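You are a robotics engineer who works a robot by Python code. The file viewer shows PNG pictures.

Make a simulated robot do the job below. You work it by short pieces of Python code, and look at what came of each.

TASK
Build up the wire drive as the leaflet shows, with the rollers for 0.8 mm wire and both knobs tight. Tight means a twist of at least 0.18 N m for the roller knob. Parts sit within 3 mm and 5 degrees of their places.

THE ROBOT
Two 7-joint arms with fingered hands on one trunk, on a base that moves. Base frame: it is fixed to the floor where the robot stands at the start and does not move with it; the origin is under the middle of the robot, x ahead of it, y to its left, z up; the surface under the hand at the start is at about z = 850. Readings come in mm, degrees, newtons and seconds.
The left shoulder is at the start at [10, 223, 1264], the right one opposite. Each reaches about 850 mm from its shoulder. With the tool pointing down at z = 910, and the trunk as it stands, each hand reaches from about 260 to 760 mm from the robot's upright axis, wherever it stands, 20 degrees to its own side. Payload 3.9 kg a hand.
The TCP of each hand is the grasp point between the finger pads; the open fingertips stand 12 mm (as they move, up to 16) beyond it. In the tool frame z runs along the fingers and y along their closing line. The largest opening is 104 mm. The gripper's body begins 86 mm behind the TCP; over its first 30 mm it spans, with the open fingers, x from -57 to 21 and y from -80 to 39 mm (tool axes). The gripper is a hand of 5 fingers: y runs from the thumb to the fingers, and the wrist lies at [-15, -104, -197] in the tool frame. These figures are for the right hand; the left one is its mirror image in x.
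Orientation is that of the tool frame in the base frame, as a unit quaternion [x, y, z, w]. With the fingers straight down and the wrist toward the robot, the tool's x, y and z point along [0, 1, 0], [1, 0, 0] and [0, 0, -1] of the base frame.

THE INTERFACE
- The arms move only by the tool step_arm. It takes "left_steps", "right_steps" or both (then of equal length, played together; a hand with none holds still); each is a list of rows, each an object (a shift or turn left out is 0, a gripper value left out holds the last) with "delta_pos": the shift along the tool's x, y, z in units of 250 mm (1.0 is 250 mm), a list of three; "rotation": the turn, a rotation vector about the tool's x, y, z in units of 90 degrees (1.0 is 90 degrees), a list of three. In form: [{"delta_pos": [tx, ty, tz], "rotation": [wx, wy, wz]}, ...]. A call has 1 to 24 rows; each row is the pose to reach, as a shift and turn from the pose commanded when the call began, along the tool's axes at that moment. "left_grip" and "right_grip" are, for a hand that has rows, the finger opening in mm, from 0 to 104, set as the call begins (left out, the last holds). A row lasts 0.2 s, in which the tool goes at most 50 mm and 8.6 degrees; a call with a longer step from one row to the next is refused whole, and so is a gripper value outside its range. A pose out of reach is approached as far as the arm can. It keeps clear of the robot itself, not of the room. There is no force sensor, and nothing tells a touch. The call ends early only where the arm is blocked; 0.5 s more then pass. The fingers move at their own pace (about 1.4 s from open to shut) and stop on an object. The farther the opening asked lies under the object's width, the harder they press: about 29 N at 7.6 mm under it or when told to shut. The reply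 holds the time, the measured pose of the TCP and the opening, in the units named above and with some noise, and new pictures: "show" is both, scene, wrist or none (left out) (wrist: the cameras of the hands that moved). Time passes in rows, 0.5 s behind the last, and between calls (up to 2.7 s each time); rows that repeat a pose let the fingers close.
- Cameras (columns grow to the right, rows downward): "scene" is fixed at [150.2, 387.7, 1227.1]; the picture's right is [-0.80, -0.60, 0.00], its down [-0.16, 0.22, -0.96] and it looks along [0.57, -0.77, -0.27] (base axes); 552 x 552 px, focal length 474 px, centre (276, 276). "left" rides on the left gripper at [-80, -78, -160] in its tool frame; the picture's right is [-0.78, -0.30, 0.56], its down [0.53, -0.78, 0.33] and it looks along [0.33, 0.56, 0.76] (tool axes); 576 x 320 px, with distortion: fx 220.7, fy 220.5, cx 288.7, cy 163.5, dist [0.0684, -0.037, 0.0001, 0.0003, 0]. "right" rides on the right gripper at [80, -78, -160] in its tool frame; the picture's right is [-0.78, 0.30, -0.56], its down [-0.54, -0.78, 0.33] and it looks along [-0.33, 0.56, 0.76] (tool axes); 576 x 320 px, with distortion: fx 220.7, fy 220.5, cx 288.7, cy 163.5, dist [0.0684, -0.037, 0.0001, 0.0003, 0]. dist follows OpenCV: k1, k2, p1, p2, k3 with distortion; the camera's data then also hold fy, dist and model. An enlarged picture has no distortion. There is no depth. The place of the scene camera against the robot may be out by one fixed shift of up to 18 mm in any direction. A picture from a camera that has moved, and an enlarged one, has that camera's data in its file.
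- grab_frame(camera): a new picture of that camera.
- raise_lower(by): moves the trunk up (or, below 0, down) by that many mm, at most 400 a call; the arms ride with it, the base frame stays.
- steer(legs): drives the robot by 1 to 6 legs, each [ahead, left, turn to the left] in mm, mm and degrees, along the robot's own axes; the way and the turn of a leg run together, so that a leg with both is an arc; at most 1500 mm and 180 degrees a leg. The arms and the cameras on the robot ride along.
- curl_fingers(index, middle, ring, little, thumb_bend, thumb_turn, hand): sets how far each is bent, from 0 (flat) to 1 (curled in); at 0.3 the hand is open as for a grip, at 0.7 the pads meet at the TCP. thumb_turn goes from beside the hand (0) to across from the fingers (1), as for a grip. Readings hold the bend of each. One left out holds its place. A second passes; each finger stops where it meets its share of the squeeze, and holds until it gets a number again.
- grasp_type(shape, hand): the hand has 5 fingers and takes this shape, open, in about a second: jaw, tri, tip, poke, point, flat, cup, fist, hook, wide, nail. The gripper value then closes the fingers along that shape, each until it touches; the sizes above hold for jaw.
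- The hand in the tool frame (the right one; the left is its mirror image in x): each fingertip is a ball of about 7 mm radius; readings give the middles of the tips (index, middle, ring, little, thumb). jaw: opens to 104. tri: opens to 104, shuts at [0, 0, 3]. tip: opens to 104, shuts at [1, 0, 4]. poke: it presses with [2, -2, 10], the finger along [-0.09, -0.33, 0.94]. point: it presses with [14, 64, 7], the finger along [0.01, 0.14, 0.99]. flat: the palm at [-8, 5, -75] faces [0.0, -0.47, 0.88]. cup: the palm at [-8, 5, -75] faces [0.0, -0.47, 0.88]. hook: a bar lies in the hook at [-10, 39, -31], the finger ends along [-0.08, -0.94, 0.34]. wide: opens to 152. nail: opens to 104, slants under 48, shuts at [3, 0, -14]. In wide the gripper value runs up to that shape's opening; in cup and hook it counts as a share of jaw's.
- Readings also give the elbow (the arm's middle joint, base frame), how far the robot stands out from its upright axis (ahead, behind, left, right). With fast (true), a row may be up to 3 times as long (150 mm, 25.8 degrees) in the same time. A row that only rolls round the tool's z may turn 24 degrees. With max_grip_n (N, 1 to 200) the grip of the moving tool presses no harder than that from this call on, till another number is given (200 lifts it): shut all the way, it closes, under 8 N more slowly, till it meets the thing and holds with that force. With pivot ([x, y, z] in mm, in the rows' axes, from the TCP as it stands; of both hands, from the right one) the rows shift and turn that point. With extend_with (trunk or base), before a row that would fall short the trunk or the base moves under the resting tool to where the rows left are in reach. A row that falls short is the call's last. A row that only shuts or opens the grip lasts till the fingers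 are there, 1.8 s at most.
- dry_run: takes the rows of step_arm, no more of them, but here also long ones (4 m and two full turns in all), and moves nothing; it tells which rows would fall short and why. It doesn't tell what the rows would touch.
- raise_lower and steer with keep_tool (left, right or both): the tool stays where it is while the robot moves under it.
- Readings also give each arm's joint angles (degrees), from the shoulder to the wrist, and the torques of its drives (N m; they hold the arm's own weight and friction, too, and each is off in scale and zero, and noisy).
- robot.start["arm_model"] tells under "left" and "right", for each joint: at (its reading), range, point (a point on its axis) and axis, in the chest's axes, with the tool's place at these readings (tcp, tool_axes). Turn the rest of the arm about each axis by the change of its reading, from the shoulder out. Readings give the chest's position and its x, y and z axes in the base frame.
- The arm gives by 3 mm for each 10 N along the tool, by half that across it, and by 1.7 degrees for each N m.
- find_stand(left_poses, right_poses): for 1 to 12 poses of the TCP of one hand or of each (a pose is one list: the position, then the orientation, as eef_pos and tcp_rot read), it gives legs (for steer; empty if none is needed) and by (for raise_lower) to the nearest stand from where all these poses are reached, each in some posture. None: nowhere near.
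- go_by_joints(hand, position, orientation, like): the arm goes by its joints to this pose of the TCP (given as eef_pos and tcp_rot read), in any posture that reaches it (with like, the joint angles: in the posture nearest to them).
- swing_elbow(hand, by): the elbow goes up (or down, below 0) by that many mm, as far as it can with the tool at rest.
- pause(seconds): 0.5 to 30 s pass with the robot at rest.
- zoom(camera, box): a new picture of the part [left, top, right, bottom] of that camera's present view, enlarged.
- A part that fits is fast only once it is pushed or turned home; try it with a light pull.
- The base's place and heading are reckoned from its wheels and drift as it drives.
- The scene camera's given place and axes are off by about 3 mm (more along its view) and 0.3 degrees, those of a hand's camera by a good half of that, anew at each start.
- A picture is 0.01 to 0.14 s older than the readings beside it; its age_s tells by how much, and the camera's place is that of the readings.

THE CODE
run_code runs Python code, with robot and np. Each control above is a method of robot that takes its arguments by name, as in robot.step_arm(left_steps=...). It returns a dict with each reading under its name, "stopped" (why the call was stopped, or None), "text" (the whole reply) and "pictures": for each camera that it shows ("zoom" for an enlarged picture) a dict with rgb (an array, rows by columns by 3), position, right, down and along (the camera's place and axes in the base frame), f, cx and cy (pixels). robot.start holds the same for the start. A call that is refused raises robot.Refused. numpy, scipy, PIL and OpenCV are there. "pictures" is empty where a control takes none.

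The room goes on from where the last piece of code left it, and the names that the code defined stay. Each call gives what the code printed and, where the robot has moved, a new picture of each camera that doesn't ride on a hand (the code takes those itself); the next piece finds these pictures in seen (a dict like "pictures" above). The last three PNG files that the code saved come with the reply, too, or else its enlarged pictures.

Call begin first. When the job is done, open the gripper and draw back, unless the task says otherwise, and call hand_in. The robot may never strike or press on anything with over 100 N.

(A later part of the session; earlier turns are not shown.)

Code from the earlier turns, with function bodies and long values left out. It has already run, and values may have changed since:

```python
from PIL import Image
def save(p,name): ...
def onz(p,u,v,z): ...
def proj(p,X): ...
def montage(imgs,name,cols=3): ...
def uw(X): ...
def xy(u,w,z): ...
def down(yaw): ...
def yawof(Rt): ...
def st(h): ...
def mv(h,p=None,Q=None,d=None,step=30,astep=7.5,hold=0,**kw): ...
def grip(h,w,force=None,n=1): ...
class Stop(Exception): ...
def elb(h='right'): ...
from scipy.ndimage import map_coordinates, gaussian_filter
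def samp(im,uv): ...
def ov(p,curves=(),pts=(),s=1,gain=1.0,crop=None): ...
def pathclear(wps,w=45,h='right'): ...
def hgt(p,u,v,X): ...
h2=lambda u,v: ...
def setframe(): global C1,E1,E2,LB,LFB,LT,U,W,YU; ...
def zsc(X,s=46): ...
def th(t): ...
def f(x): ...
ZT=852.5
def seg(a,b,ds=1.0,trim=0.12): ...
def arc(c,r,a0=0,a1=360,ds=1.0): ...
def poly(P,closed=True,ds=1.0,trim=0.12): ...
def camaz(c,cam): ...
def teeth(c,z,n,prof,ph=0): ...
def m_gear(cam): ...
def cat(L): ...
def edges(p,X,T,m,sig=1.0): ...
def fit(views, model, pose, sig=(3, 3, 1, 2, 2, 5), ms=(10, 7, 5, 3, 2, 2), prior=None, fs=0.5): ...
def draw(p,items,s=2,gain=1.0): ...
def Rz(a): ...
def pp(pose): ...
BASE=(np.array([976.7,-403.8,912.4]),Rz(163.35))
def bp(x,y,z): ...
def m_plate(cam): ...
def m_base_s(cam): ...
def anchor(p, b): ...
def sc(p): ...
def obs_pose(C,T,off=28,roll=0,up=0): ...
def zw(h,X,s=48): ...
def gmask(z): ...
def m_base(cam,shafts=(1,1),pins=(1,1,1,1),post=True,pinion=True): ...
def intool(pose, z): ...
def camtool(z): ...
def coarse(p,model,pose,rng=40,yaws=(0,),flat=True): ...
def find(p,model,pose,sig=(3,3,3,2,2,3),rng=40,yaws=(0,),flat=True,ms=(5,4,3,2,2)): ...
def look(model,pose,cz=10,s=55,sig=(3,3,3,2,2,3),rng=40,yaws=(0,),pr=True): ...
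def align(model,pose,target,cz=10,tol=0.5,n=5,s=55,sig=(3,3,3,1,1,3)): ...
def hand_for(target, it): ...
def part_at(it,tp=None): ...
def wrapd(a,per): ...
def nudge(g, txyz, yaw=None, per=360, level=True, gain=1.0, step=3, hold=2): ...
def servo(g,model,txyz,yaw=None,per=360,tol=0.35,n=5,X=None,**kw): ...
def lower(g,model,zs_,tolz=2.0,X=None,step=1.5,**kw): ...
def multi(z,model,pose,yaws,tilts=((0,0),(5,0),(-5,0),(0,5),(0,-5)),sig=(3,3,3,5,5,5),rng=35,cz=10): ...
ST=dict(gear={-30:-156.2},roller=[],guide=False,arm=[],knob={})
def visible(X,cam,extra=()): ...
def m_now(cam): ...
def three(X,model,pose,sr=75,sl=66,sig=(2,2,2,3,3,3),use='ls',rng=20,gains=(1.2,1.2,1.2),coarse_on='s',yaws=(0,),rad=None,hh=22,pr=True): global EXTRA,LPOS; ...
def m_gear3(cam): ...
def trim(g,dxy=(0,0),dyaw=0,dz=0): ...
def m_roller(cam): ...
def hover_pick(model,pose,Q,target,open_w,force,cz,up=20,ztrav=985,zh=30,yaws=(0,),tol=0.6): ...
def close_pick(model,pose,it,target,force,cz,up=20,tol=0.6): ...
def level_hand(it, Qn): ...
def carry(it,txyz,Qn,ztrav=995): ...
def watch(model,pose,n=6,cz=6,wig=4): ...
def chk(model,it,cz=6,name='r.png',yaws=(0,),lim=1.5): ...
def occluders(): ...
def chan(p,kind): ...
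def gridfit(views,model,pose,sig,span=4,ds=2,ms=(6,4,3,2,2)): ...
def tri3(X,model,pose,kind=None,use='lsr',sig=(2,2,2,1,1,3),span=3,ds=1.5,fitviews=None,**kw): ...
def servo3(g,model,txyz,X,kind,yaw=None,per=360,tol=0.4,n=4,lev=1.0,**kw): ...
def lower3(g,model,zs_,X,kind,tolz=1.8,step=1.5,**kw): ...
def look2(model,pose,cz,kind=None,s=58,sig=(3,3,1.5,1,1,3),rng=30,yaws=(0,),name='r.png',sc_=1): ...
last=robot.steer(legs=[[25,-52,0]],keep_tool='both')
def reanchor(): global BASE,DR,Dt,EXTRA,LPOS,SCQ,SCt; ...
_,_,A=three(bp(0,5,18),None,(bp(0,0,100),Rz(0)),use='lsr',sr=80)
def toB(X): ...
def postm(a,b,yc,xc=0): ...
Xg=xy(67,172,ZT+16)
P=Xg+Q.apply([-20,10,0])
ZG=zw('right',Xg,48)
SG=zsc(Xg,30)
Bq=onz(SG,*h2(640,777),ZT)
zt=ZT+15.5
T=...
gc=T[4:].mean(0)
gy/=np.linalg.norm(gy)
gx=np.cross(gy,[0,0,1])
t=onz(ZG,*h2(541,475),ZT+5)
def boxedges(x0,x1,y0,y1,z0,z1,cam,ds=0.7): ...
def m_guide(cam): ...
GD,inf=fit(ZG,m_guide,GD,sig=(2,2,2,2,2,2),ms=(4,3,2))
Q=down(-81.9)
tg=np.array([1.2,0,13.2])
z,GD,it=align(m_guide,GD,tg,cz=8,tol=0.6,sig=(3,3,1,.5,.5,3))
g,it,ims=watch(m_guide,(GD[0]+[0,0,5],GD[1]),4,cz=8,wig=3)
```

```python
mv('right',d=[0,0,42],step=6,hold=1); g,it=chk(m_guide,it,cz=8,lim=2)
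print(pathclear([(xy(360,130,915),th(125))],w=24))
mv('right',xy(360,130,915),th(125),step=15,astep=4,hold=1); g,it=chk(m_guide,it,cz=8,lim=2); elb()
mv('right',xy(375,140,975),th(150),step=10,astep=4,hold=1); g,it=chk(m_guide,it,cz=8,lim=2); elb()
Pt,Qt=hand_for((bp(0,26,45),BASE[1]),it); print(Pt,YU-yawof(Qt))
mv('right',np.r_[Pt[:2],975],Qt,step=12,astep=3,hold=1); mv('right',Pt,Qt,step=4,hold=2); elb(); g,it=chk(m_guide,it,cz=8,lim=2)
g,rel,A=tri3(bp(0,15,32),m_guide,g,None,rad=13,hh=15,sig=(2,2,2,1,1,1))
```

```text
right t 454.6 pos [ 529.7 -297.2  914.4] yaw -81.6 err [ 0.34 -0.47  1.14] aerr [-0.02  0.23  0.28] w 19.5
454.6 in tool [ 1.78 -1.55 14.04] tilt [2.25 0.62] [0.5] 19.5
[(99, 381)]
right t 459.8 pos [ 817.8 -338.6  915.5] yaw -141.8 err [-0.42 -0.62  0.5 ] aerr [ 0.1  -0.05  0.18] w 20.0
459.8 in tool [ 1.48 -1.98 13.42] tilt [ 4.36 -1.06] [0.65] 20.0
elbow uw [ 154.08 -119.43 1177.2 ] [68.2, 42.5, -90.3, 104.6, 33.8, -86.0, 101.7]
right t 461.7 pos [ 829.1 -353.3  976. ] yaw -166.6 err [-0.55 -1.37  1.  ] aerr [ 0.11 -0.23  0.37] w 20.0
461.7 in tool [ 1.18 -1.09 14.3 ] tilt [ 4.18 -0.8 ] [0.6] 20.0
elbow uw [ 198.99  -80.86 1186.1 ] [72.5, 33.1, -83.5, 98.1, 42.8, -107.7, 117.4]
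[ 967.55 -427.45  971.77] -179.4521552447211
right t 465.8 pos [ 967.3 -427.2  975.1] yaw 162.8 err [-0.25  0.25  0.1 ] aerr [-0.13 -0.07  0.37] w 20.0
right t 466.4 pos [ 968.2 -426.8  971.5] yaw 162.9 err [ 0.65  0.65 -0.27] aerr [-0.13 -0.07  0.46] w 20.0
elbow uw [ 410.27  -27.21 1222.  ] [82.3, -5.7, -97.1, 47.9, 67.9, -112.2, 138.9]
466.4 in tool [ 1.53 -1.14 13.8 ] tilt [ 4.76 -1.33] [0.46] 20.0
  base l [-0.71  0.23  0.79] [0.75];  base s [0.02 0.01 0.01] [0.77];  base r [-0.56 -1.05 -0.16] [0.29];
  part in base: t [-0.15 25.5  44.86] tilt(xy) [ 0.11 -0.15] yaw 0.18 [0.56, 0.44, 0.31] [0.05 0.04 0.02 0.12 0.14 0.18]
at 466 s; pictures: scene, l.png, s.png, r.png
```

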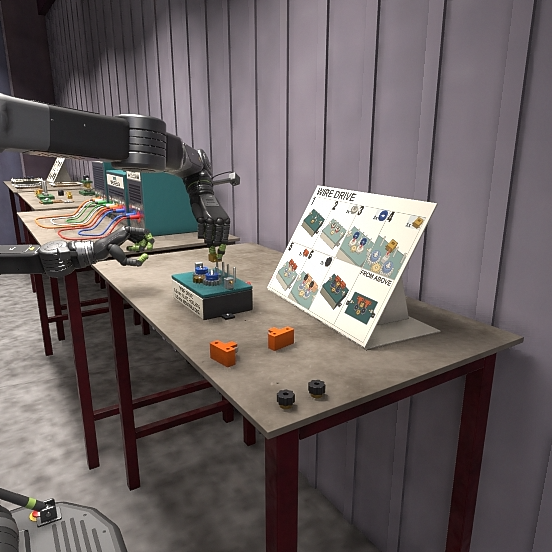

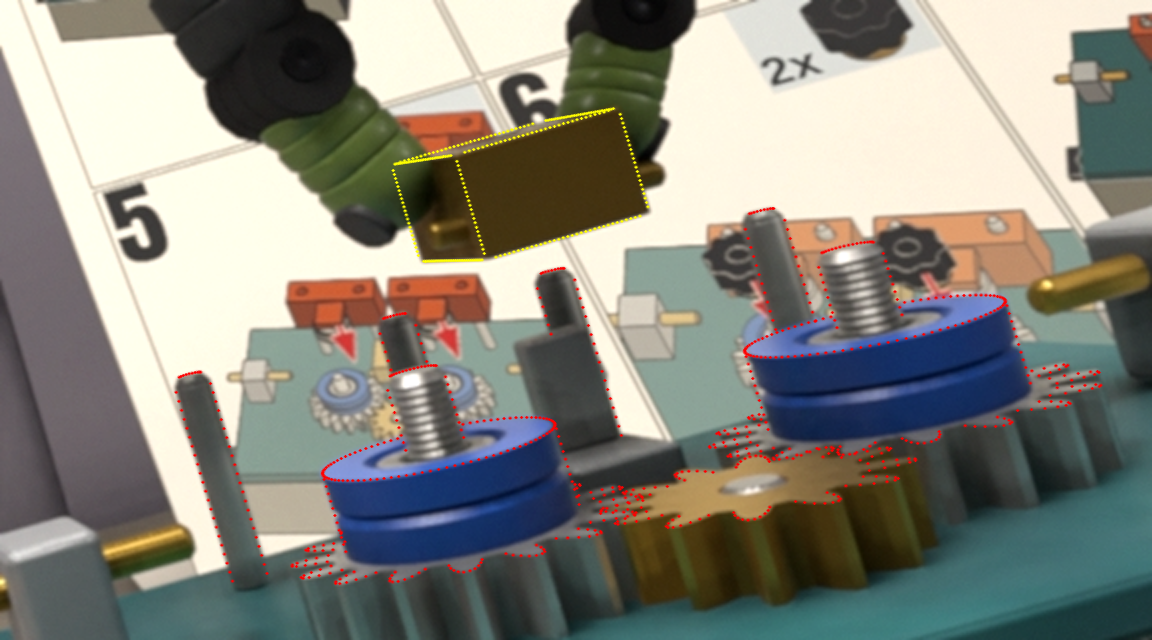

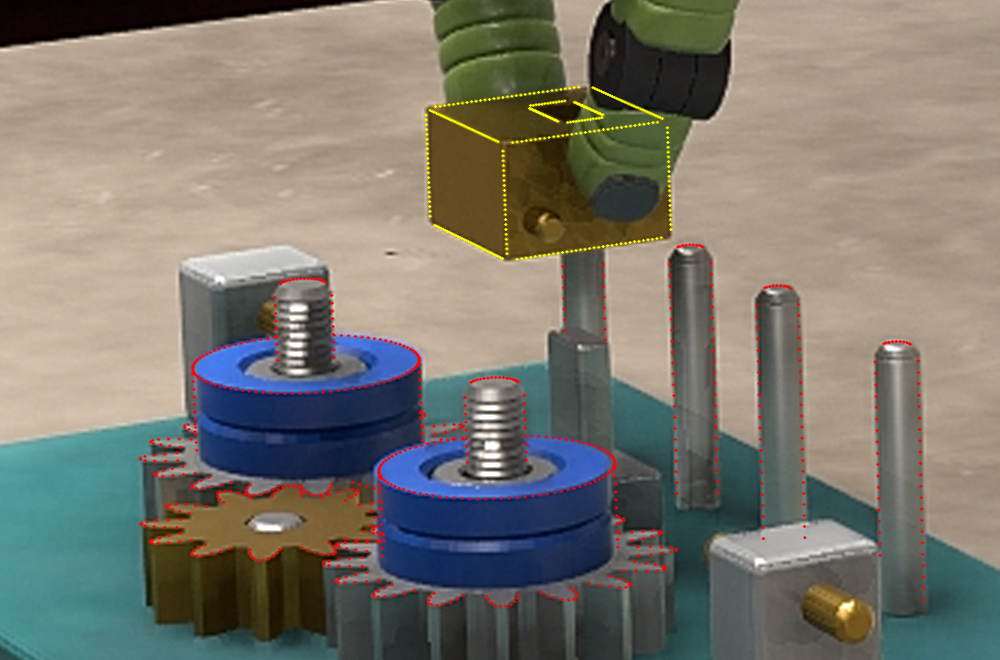

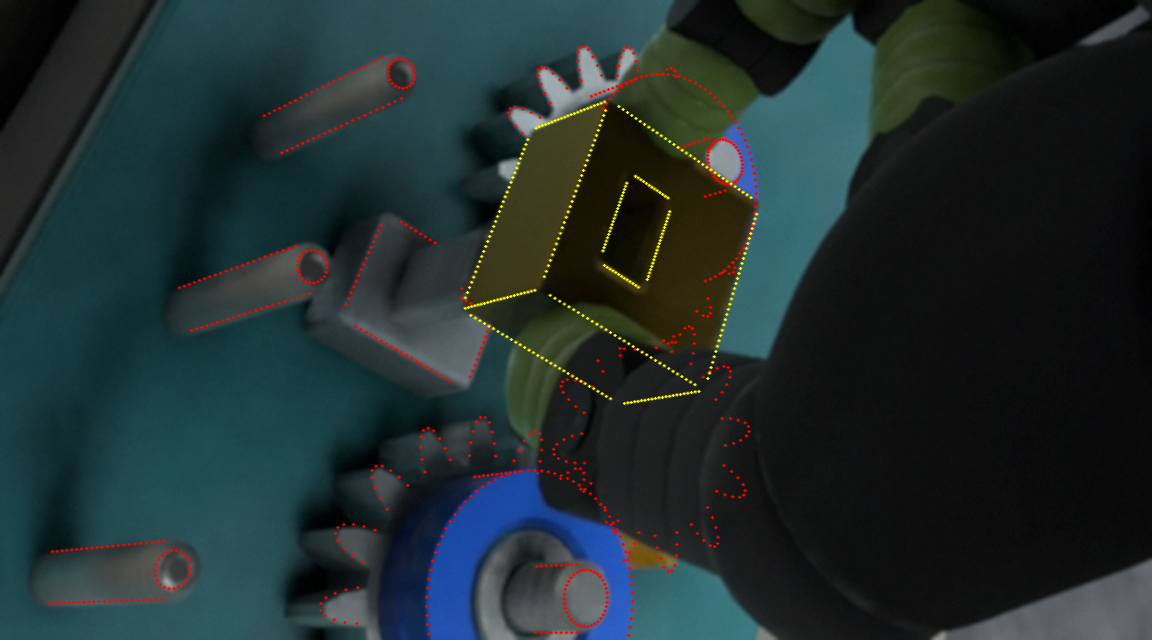

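```python
kw=dict(rad=13,hh=15,sig=(2,2,2,1,1,1))
g,rel,A=servo3(g,m_guide,(0.1,26.05,32),bp(0,15,28),None,yaw=0,tol=0.3,n=6,span=1.5,**kw)
if np.hypot(rel[0][0]-0.1,rel[0][1]-26.05)<0.45:
    g,rel,A,ok=lower3(g,m_guide,[27.5,23],bp(0,15,26),None,**kw)
```

```text
base l [-0.75  0.27  0.77] [0.74];  base s [0.01 0.01 0.01] [0.74];  base r [ 0.08 -1.34  1.95] [0.29];
  part in base: t [ 0.07 25.94 31.89] tilt(xy) [ 0.17 -0.04] yaw -0.16 [0.61, 0.45, 0.31] [0.04 0.04 0.02 0.12 0.14 0.14]
aim 27.5 arm err [-0.05 -0.8   0.39] w 20.0
  base l [-0.79  0.21  0.76] [0.75];  base s [0.01 0.01 0.01] [0.74];  base r [ 0.14 -2.46  2.28] [0.27];
  part in base: t [ 0.35 26.23 27.87] tilt(xy) [0.31 0.56] yaw -0.67 [0.58, 0.49, 0.3] [0.04 0.04 0.02 0.12 0.13 0.15]
aim 23 arm err [ 0.05  1.5  -1.25] w 20.0
  base l [-0.96  0.24  0.75] [0.73];  base s [0.02 0.01 0.01] [0.73];  base r [ 0.41 -1.53  1.83] [0.26];
  part in base: t [ 0.32 26.14 22.64] tilt(xy) [ 0.84 -0.97] yaw -0.11 [0.53, 0.39, 0.27] [0.05 0.04 0.02 0.12 0.14 0.17]
at 470 s; pictures: scene, l.png, s.png, r.png
```

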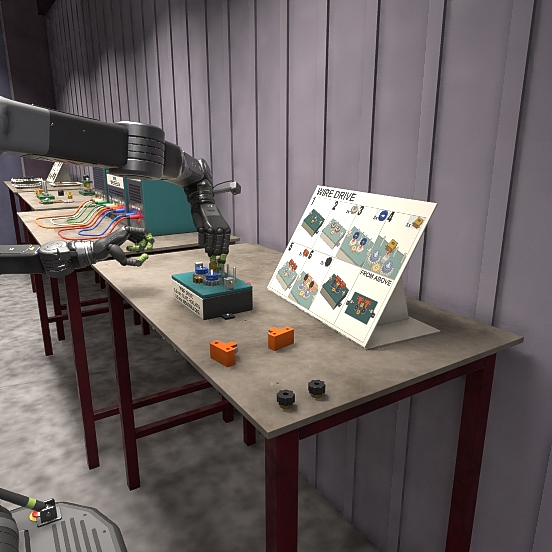

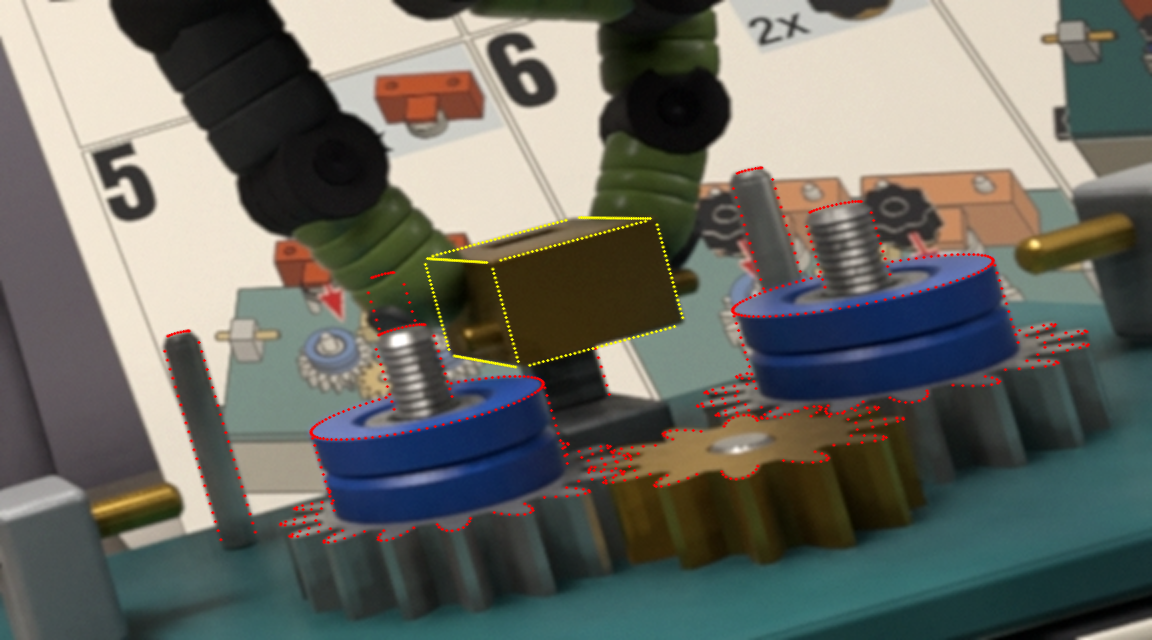

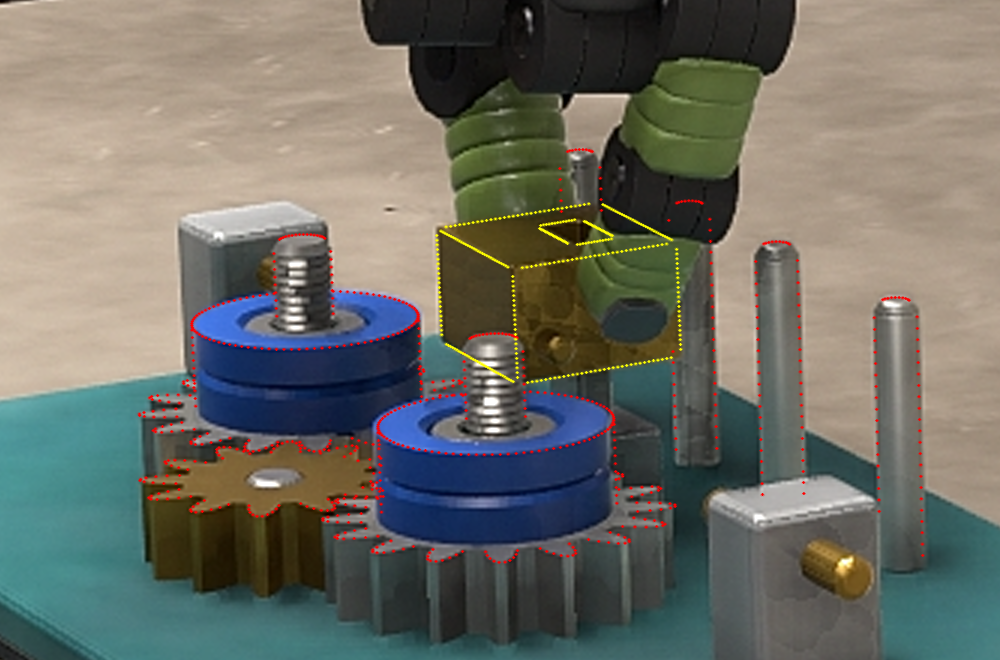

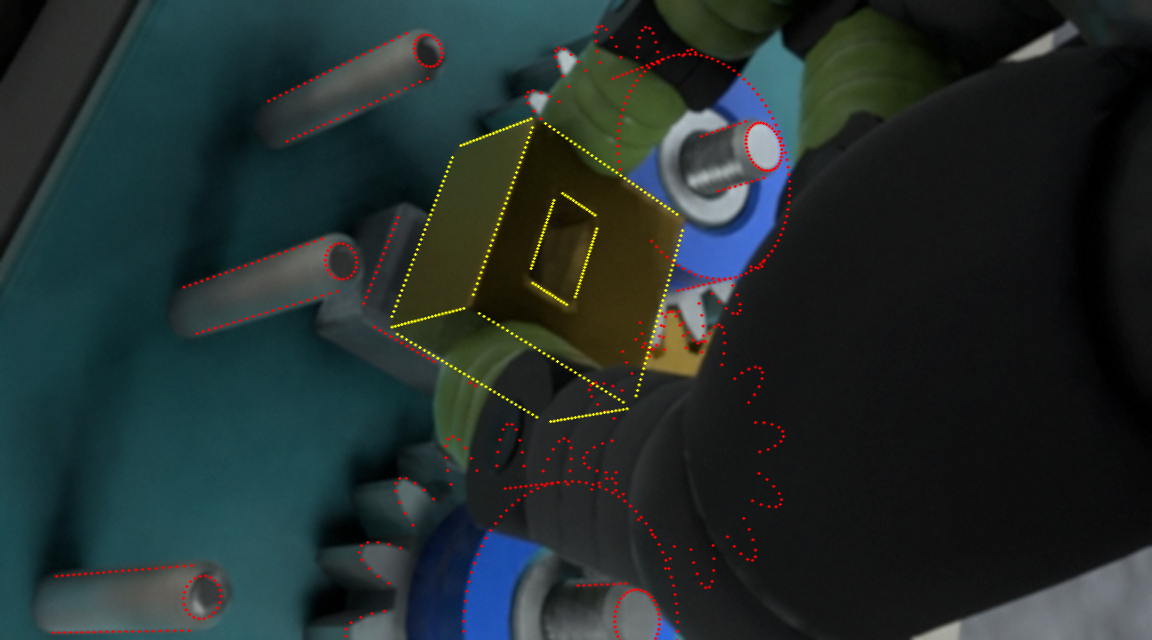

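```python
g,rel,A,ok=lower3(g,m_guide,[17,12.2],bp(0,15,24),None,**kw)
if ok:
    mv('right',d=[0,0,-0.8],hold=2)
    grip('right',30,n=3)
    mv('right',d=[0,0,50],step=6)
    Q=th(120); P=bp(0,10,0)+Q.apply([-55,30,0]); P[2]=990; mv('right',P,Q,hold=2,astep=5); elb()
    g,rel,A=tri3(bp(0,15,18),m_guide,(bp(0,26,11.5),BASE[1]),None,sr=80,span=1.5,**kw)
    ST['guide']=True
```

```text
aim 17 arm err [-1.45 -0.9   0.09] w 20.0
  base l [-0.74  0.2   0.76] [0.71];  base s [0.02 0.01 0.02] [0.71];  base r [ 0.08 -2.07  0.59] [0.2];
  part in base: t [ 0.14 26.16 16.94] tilt(xy) [ 0.13 -0.66] yaw -0.25 [0.4, 0.36, 0.35] [0.05 0.05 0.03 0.13 0.14 0.19]
aim 12.2 arm err [ 1.95  1.4  -0.87] w 20.0
  base l [-0.75  0.22  0.75] [0.69];  base s [0.02 0.01 0.02] [0.7];  base r [-0.23  0.41  1.07] [0.17];
  part in base: t [-0.32 25.55 12.32] tilt(xy) [ 0.05 -0.74] yaw 0.08 [0.36, 0.27, 0.24] [0.05 0.05 0.03 0.13 0.16 0.22]
right t 473.6 pos [ 968.9 -426.2  938. ] yaw 162.5 err [ 1.75  1.7  -0.47] aerr [-0.04  0.01  0.23] w 20.1
grip 30 -> 31.1 [0.58, 0.93, 0.95, 0.97, 0.58, 1.0] [[0.0, 22.3, 4.0], [-7.7, -4.1, -47.4], [-25.4, -6.4, -56.3], [-36.7, -6.7, -62.9], [-0.5, -23.4, 3.7]]
right t 477.9 pos [ 966.5 -427.6  988. ] yaw 162.5 err [-0.65  0.3  -0.47] aerr [ 0.03 -0.08  0.23] w 31.1
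right t 481.7 pos [ 912.9 -392.9  990.2] yaw -136.8 err [-0.65 -0.11  0.2 ] aerr [0.2  0.16 0.2 ] w 31.1
elbow uw [ 235.11  -49.54 1274.5 ] [92.1, 25.5, -107.5, 100.0, 52.9, -84.1, 109.9]
  base l [ 0.33 -0.53  1.07] [0.74];  base s [0.01 0.   0.02] [0.75];  base r [-0.58 -0.09  0.27] [0.41];
  part in base: t [ 0.06 25.69 12.2 ] tilt(xy) [ 0.14 -0.5 ] yaw 0.18 [0.62, 0.67, 0.54] [0.03 0.03 0.02 0.11 0.1  0.12]
at 482 s; pictures: scene, l.png, s.png, r.png
```

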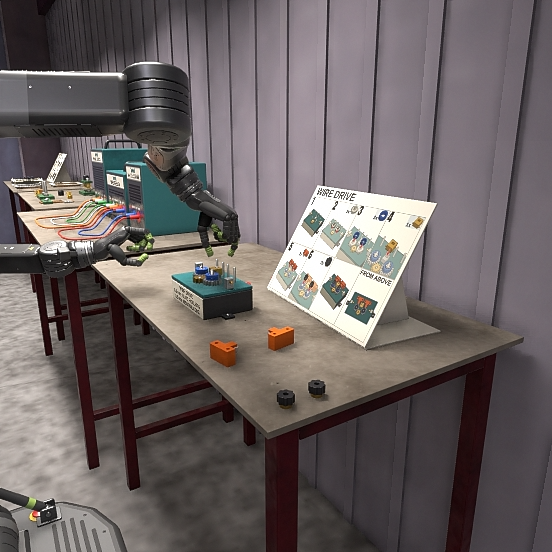

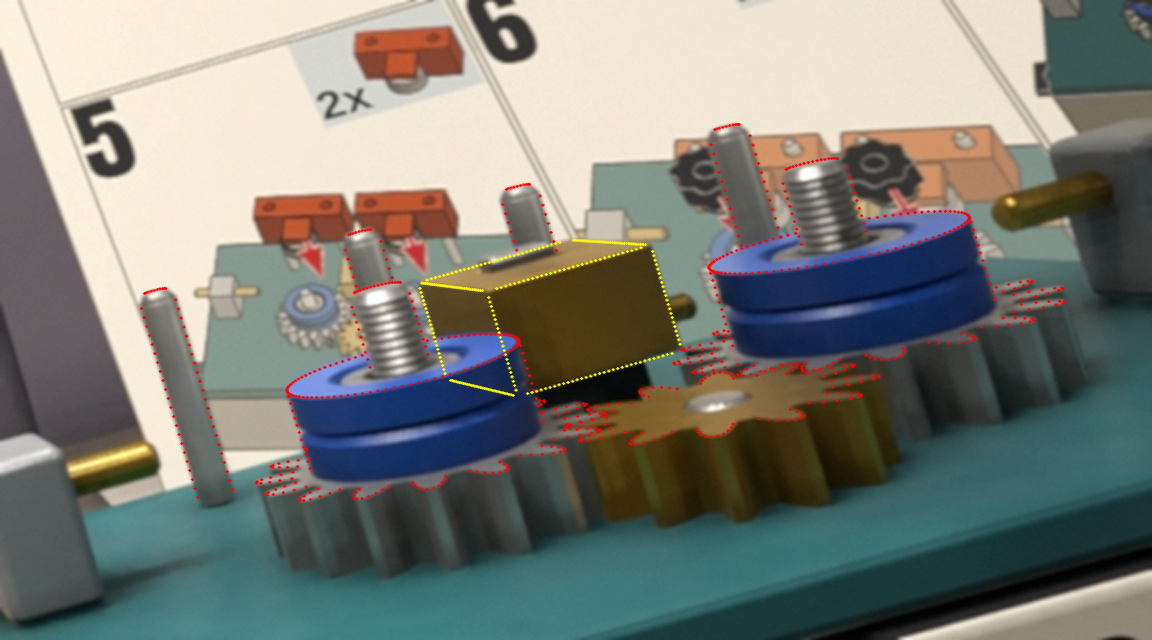

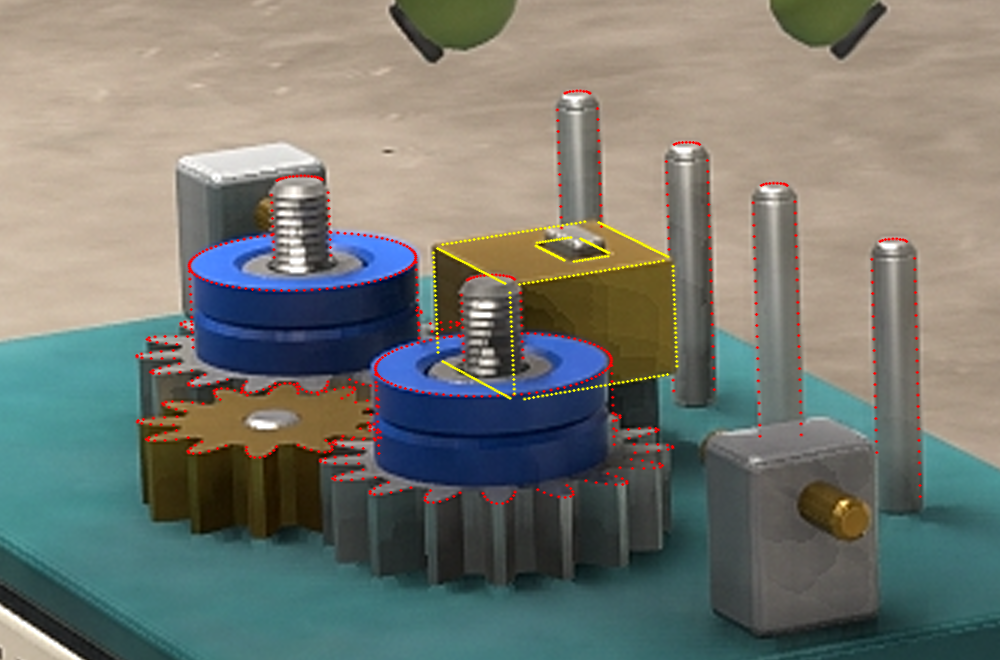

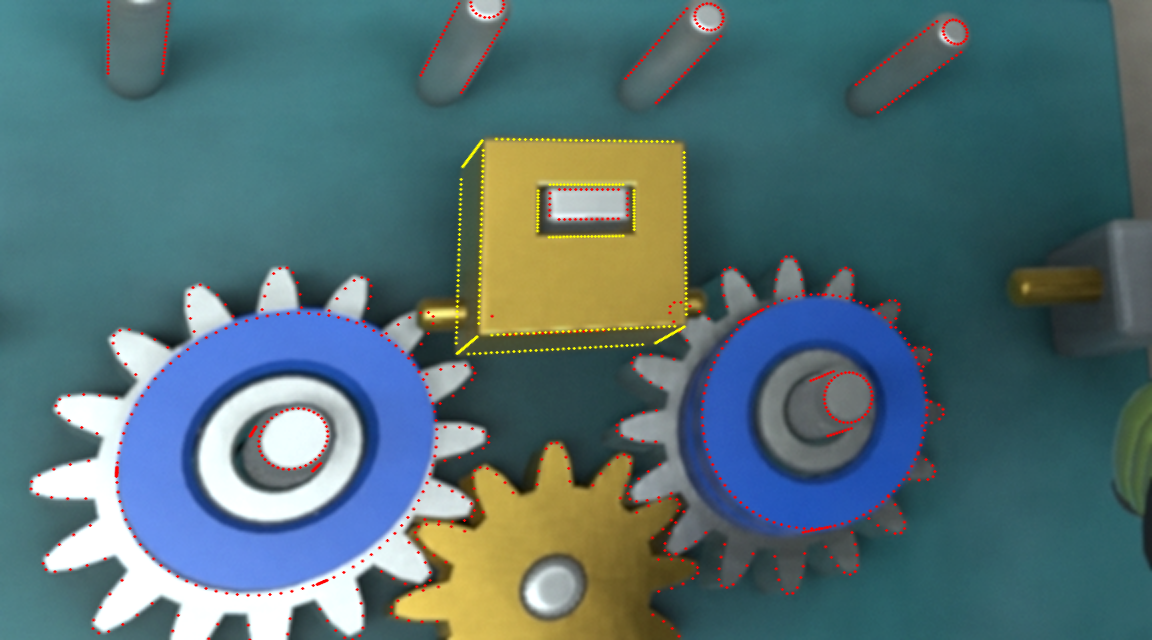

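```python
def m_arm(cam):
    el=np.degrees(np.arctan2(cam[2]-29,np.hypot(cam[0],cam[1])))
    L=boxedges(-25.8,25.8,-8.9,8.9,0,29.5,cam,0.9)
    if el>12: L+=[arc((s*17,0,29.5),3.45,ds=0.4) for s in (1,-1)]+poly([(-7.5,-9.5,27.4),(-7.5,-27.6,27.4),(7.5,-27.6,27.4),(7.5,-9.5,27.4)],False,0.9)
    X,T=cat(L); D=np.asarray(cam)-X; D/=np.linalg.norm(D,axis=1)[:,None]; P=X[:,None,:]+D[:,None,:]*np.arange(1,60,1.0)[None,:,None]
    hit=((np.abs(P[...,0])<7.5)&(P[...,1]>-27.6)&(P[...,1]<-8.9)&(P[...,2]>23.5)&(P[...,2]<27.2))|((P[...,0]**2+(P[...,1]+22)**2<10.4**2)&(P[...,2]>13)&(P[...,2]<22))|((np.abs(P[...,0])<25.6)&(np.abs(P[...,1])<8.7)&(P[...,2]>0.2)&(P[...,2]<29.3))
    v=~hit.any(1); return [(X[v],T[v])]
def yaw_for_back(theta): return YU-theta-90   # part yaw (its x axis) when its +y points along theta
A2=(xy(237,160,ZT),Rz(yaw_for_back(165)))
grip('right',68)
Q=th(75); P=A2[0]+Q.apply([-15,5,0]); P[2]=990; mv('right',P,Q,quiet=True); P[2]=935; mv('right',P,hold=2); elb()
z,A2,it=look2(m_arm,A2,20,s=65,sig=(3,3,1,.5,.5,3),rng=60,yaws=np.arange(-12,13,2),sc_=2)
print(uw(A2[0]))
```

```text
grip 68 -> 68.4 [0.43, 0.93, 0.95, 0.96, 0.44, 1.0] [[0.1, 40.9, 3.9], [-7.7, -4.1, -47.4], [-25.4, -6.4, -56.3], [-36.3, -7.9, -61.9], [-0.2, -41.7, 2.6]]
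right t 486.8 pos [ 676.1 -336.7  935.4] yaw -91.7 err [-0.56 -1.45  0.4 ] aerr [-0.11  0.12  0.26] w 68.5
elbow uw [  88.84 -179.71 1265.3 ] [92.9, 60.8, -118.9, 88.3, 79.5, -27.6, 19.1]
   t [ 687.37 -334.23  852.49] tilt(xy) [ 0.16 -0.07] yaw 84.50 [0.82] in tool [14.71 -1.85 80.99] tilt [-0.04 -0.18]
[233.75 164.61 852.49]
at 487 s; pictures: scene, r.png
```

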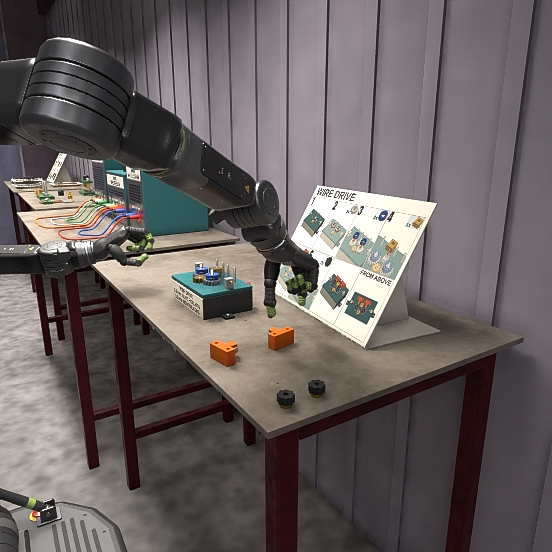

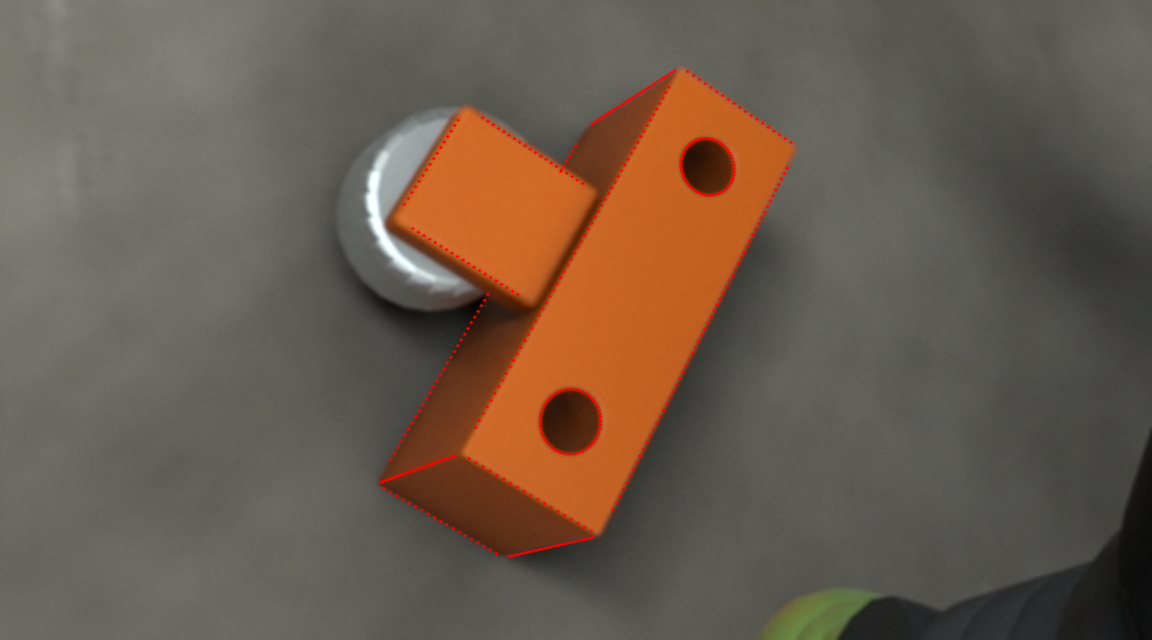

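```python
def pick_arm(pose,xo=-3.5,force=10):
    xa=pose[1].apply([-1,0,0]); Q=down(np.degrees(np.arctan2(xa[1],xa[0]))); tg=np.array([xo,0,27.0])
    mv('right',pose[0]-Q.apply(tg)+[0,0,22],Q,step=12,hold=2)
    z,pose,it=look2(m_arm,pose,20,s=70,sig=(3,3,1,.5,.5,3))
    mv('right',d=Q.apply(it[0]-tg-[0,0,2]),step=5,hold=2)
    z,pose,it=align(m_arm,pose,tg,cz=20,tol=0.7,s=70,sig=(3,3,1,.5,.5,3)); print(it[1].as_euler('zyx',degrees=True))
    grip('right',0,force=force,n=5)
    mv('right',d=[0,0,5],step=2,hold=2)
    g,it,ims=watch(m_arm,(pose[0]+[0,0,5],pose[1]),4,cz=20,wig=3)
    montage([draw(z,[(m_arm,pose)],1)]+ims[::2]+ims[-1:],'r.png',2); save(zsc(g[0]+[0,0,20],35),'s.png')
    return g,it
g,it=pick_arm(A2)
```

```text
right t 488.1 pos [ 691.3 -334.4  901.8] yaw -95.0 err [0.45 0.16 0.31] aerr [-0.23 -0.1   0.46] w 68.5
   t [ 686.86 -333.52  853.  ] tilt(xy) [ 0.48 -0.05] yaw 84.54 [0.78] in tool [-1.82 -0.42 48.43] tilt [-0.61 -0.23]
right t 489.4 pos [ 692.6 -335.1  883.9] yaw -95.2 err [ 0.04 -0.8   1.84] aerr [-0.24 -0.22  0.34] w 68.5
   t [ 686.89 -334.33  852.76] tilt(xy) [ 0.57 -0.12] yaw 84.58 [0.79] in tool [-3.54  0.17 29.  ]
   t [ 688.92 -334.09  853.14] tilt(xy) [ 0.56 -0.17] yaw 84.65 [0.83] in tool [-3.25 -0.07 26.99]
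[  89.8     0.69 -179.66]
grip 0 -> 44.8 [0.52, 1.0, 1.0, 1.0, 0.53, 1.0] [[-1.1, 30.5, 3.5], [-6.8, -3.7, -58.1], [-25.4, -5.3, -64.2], [-36.6, -6.2, -69.7], [0.4, -31.8, 2.9]]
right t 493.7 pos [ 692.2 -334.2  885.1] yaw -95.0 err [-0.3   0.27  0.04] aerr [-0.12 -0.11  0.46] w 45.1
493.7 in tool [-3.6  -1.4  26.72] tilt [-0.66 -0.76] [0.64] 45.1 [[-1.1, 30.5, 3.5], [-8.6, -4.3, -58.2], [0.4, -31.8, 2.9]]
496.5 in tool [-3.96 -1.41 26.34] tilt [-0.98 -0.98] [0.62] 44.2 [[-1.1, 30.5, 3.5], [-8.6, -4.3, -58.2], [-1.5, -31.8, 2.8]]
499.2 in tool [-4.2  -1.7  26.83] tilt [-0.89 -0.74] [0.61] 44.2 [[-1.1, 30.5, 3.5], [-8.6, -4.3, -58.2], [-1.5, -31.8, 2.8]]
502.0 in tool [-4.42 -1.71 26.7 ] tilt [-0.96 -0.8 ] [0.63] 44.2 [[-1.1, 30.5, 3.5], [-8.6, -4.3, -58.2], [-1.5, -31.8, 2.8]]
at 502 s; pictures: scene, r.png, s.png
```

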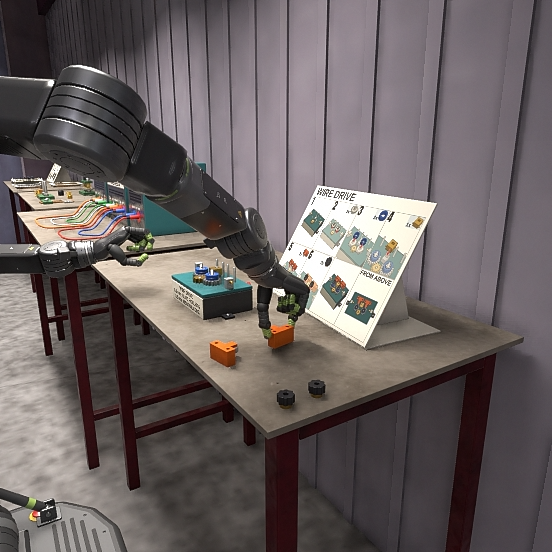

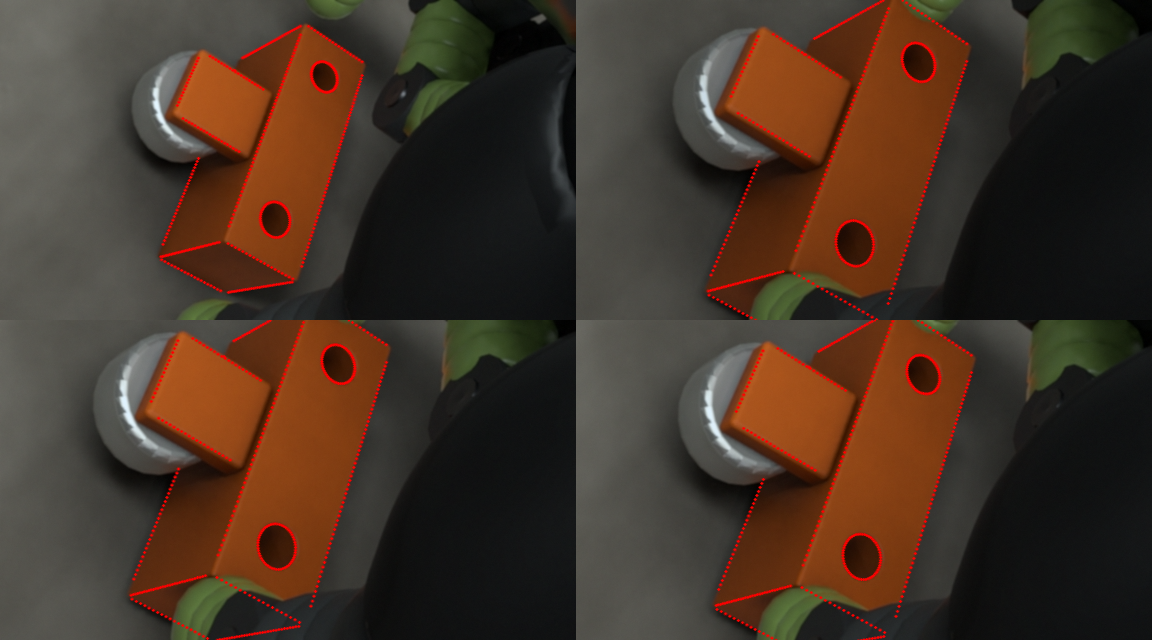

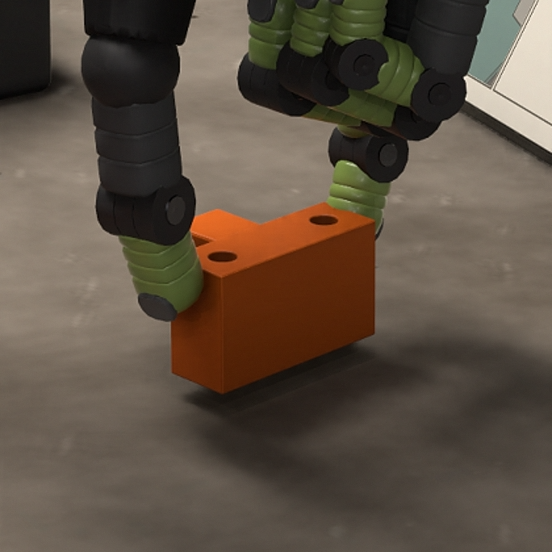

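```python
def chk(model,it,cz=6,name='r.png',yaws=(0,),lim=1.5,s=58):
    z=gmask(zw('right',part_at(it)[0]+[0,0,cz],s)); g,inf=find(z,model,part_at(it),sig=(3,3,3,5,5,5),rng=35,yaws=yaws,ms=(6,5,4,3,2,2)); it2=intool(g,z)
    print(last['t'],'in tool',it2[0],'tilt',np.degrees(it2[1].apply([0,0,-1])[:2]),inf['inl'],last['right_width'])
    Image.fromarray(draw(z,[(model,g)],1)).save(name)
    if np.abs(it2[0]-it[0]).max()>lim: raise Stop('part moved in the hand')
    return g,it2
mv('right',d=[0,0,35],step=6,hold=1); g,it=chk(m_arm,it,cz=20,lim=2,s=70)
print(pathclear([(xy(340,165,925),th(20))],w=50))
mv('right',xy(340,165,925),th(20),step=15,astep=4,hold=1); g,it=chk(m_arm,it,cz=20,lim=2,s=70); elb()
mv('right',xy(365,175,990),th(0),step=10,astep=4,hold=1); g,it=chk(m_arm,it,cz=20,lim=2,s=70); elb()
Pt,Qt=hand_for((bp(-30,49,44),BASE[1]),it); print(Pt,YU-yawof(Qt))
mv('right',np.r_[Pt[:2],990],Qt,step=12,astep=3,hold=1); mv('right',Pt,Qt,step=4,hold=2); elb(); g,it=chk(m_arm,it,cz=20,lim=2,s=70)
kw=dict(sig=(2,2,2,1,1,1),sl=80,sr=95)
g,rel,A=tri3(bp(-15,30,40),m_arm,g,None,**kw)
```

```text
right t 503.7 pos [ 689.8 -335.1  920.6] yaw -95.0 err [-2.7  -0.63  0.54] aerr [0.12 0.11 0.46] w 44.2
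503.7 in tool [-3.32 -1.45 26.5 ] tilt [-0.89 -1.02] [0.67] 44.2
[(104, 381)]
right t 507.3 pos [ 788.9 -366.3  926.2] yaw -36.5 err [ 0.02 -0.68  1.2 ] aerr [-0.1  -0.05  0.46] w 44.2
507.3 in tool [-4.38 -1.1  27.72] tilt [-0.88 -0.87] [0.62] 44.2
elbow uw [ 132.5  -125.39 1221.1 ] [79.2, 47.3, -99.1, 73.2, 122.1, -49.1, -63.0]
right t 509.3 pos [ 809.1 -382.2  991.3] yaw -16.5 err [-0.77  0.28  1.3 ] aerr [ 0.07 -0.09  0.46] w 44.2
509.3 in tool [-5.09 -0.13 28.84] tilt [-0.82  0.39] [0.62] 44.2
elbow uw [ 165.22  -92.51 1240.7 ] [83.9, 39.9, -94.9, 63.9, 126.4, -68.8, -78.0]
[ 992.07 -454.19  985.31] 0.04949901664398837
right t 513.7 pos [ 992.4 -454.1  990. ] yaw -16.7 err [0.33 0.09 0.  ] aerr [0.04 0.13 0.36] w 44.2
right t 514.6 pos [ 991.3 -455.2  984.3] yaw -16.7 err [-0.77 -1.01 -1.01] aerr [0.04 0.13 0.36] w 44.2
elbow uw [ 279.49  -34.34 1241.2 ] [85.3, 17.0, -98.5, 58.2, 124.2, -59.0, -62.4]
514.6 in tool [-4.7  -1.64 27.22] tilt [-0.8  -1.27] [0.6] 44.2
  base l [ 0.14 -0.13  1.22] [0.76];  base s [0.01 0.   0.02] [0.78];  base r [-0.8   0.46 -0.41] [0.39];
  part in base: t [-28.75  47.9   44.13] tilt(xy) [-0.73  0.01] yaw 0.28 [0.67, 0.67, 0.48] [0.05 0.04 0.02 0.08 0.08 0.08]
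at 515 s; pictures: scene, l.png, s.png, r.png
```

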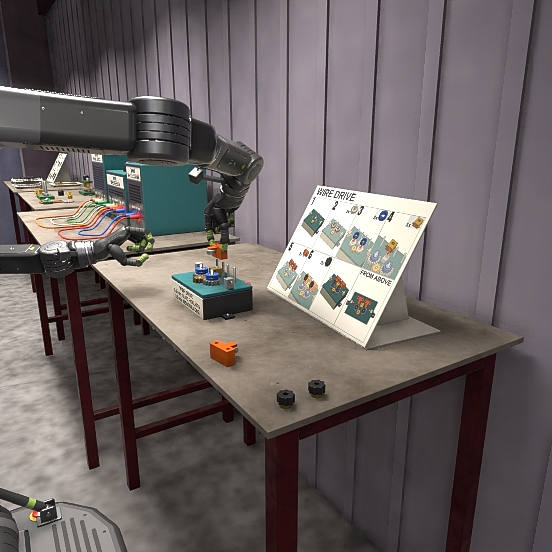

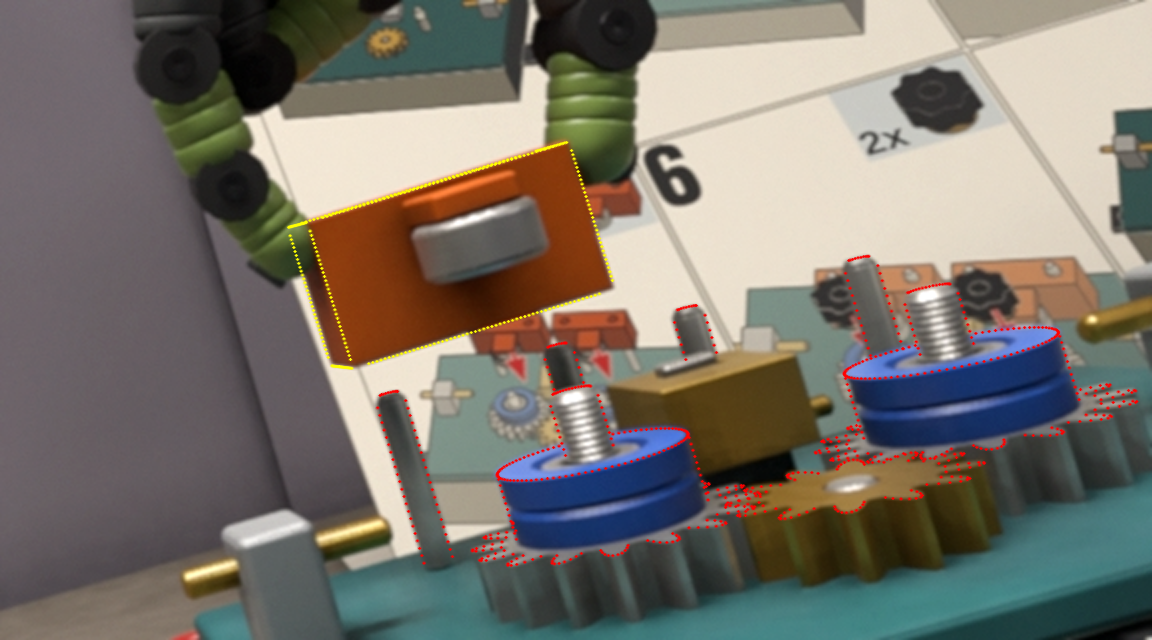

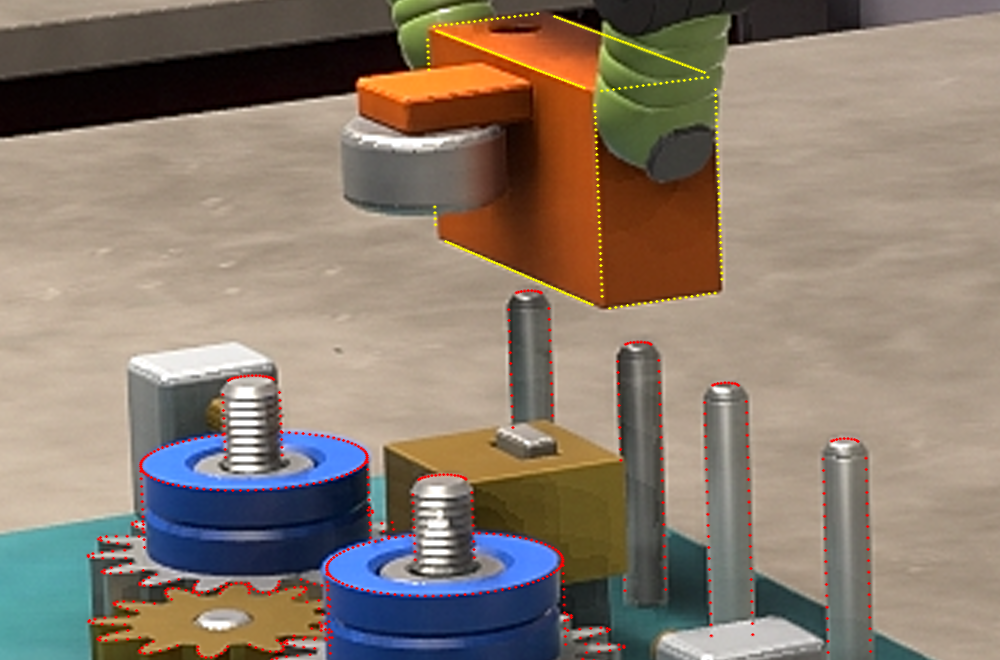

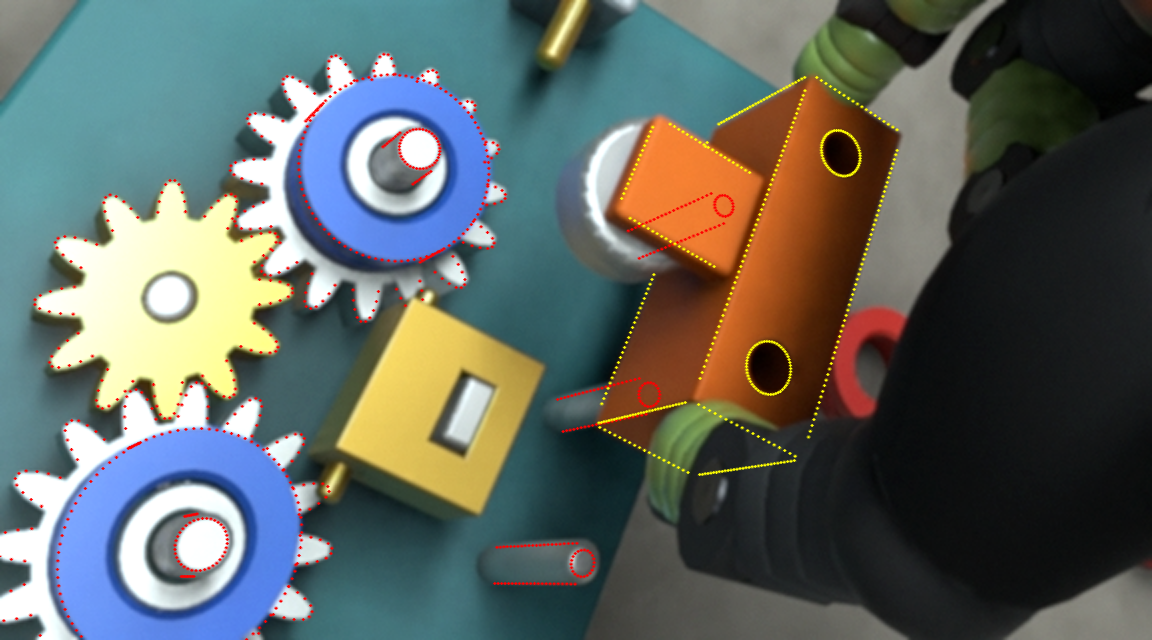

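```python
g,rel,A=servo3(g,m_arm,(-30,49,38.5),bp(-15,30,38),None,yaw=0,tol=0.4,n=6,lev=0.6,span=1.5,**kw)
if np.hypot(rel[0][0]+30,rel[0][1]-49)<0.6:
    g,rel,A,ok=lower3(g,m_arm,[33,28,23],bp(-15,30,34),None,**kw)
```

```text
base l [ 0.07 -0.19  1.15] [0.75];  base s [0.01 0.01 0.02] [0.78];  base r [ 0.42  0.61 -0.36] [0.39];
  part in base: t [-30.86  48.56  39.52] tilt(xy) [ 0.15 -0.2 ] yaw -0.75 [0.63, 0.46, 0.43] [0.04 0.05 0.02 0.09 0.07 0.07]
  base l [ 0.1  -0.2   1.13] [0.73];  base s [0.01 0.01 0.02] [0.77];  base r [0.09 0.29 1.62] [0.38];
  part in base: t [-29.    48.14  37.76] tilt(xy) [0.18 0.3 ] yaw 0.97 [0.6, 0.61, 0.5] [0.04 0.04 0.02 0.08 0.08 0.08]
  base l [ 0.08 -0.18  1.15] [0.75];  base s [0.01 0.01 0.01] [0.78];  base r [-1.03 -0.46 -0.45] [0.37];
  part in base: t [-29.84  50.06  38.46] tilt(xy) [ 0.22 -0.21] yaw -0.17 [0.57, 0.62, 0.39] [0.04 0.05 0.02 0.08 0.08 0.08]
  base l [ 0.11 -0.24  1.13] [0.74];  base s [0.01 0.01 0.02] [0.78];  base r [-0.02  0.47  0.36] [0.38];
  part in base: t [-30.39  48.56  39.09] tilt(xy) [0.28 0.03] yaw -0.05 [0.69, 0.64, 0.48] [0.04 0.05 0.02 0.09 0.07 0.08]
  base l [ 0.08 -0.23  1.14] [0.74];  base s [0.01 0.01 0.02] [0.77];  base r [ 0.39 -1.06  0.7 ] [0.37];
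  part in base: t [-29.73  48.89  38.45] tilt(xy) [ 0.19 -0.52] yaw -0.62 [0.53, 0.33, 0.41] [0.04 0.05 0.02 0.1  0.08 0.07]
aim 33 arm err [ 0.33 -0.22 -0.33] w 44.2
  base l [ 0.13 -0.17  1.16] [0.73];  base s [0.01 0.01 0.02] [0.75];  base r [-0.55  0.21  0.59] [0.36];
  part in base: t [-30.18  48.64  33.4 ] tilt(xy) [ 0.04 -0.04] yaw -0.13 [0.47, 0.6, 0.46] [0.04 0.05 0.02 0.09 0.08 0.08]
aim 28 arm err [0.63 0.68 0.17] w 44.5
  base l [ 0.14 -0.19  1.17] [0.74];  base s [0.01 0.01 0.02] [0.74];  base r [0.32 0.57 0.95] [0.37];
  part in base: t [-29.77  48.84  27.87] tilt(xy) [-0.36 -0.16] yaw -0.46 [0.57, 0.59, 0.52] [0.04 0.04 0.02 0.08 0.08 0.07]
aim 23 arm err [-0.67  1.88 -1.06] w 44.5
  base l [ 0.13 -0.15  1.17] [0.71];  base s [0.01 0.01 0.02] [0.72];  base r [-0.72  1.05  0.71] [0.37];
  part in base: t [-29.75  48.8   22.27] tilt(xy) [-0.17 -0.41] yaw -0.50 [0.7, 0.51, 0.49] [0.04 0.04 0.02 0.08 0.07 0.07]
at 523 s; pictures: scene, l.png, s.png, r.png
```

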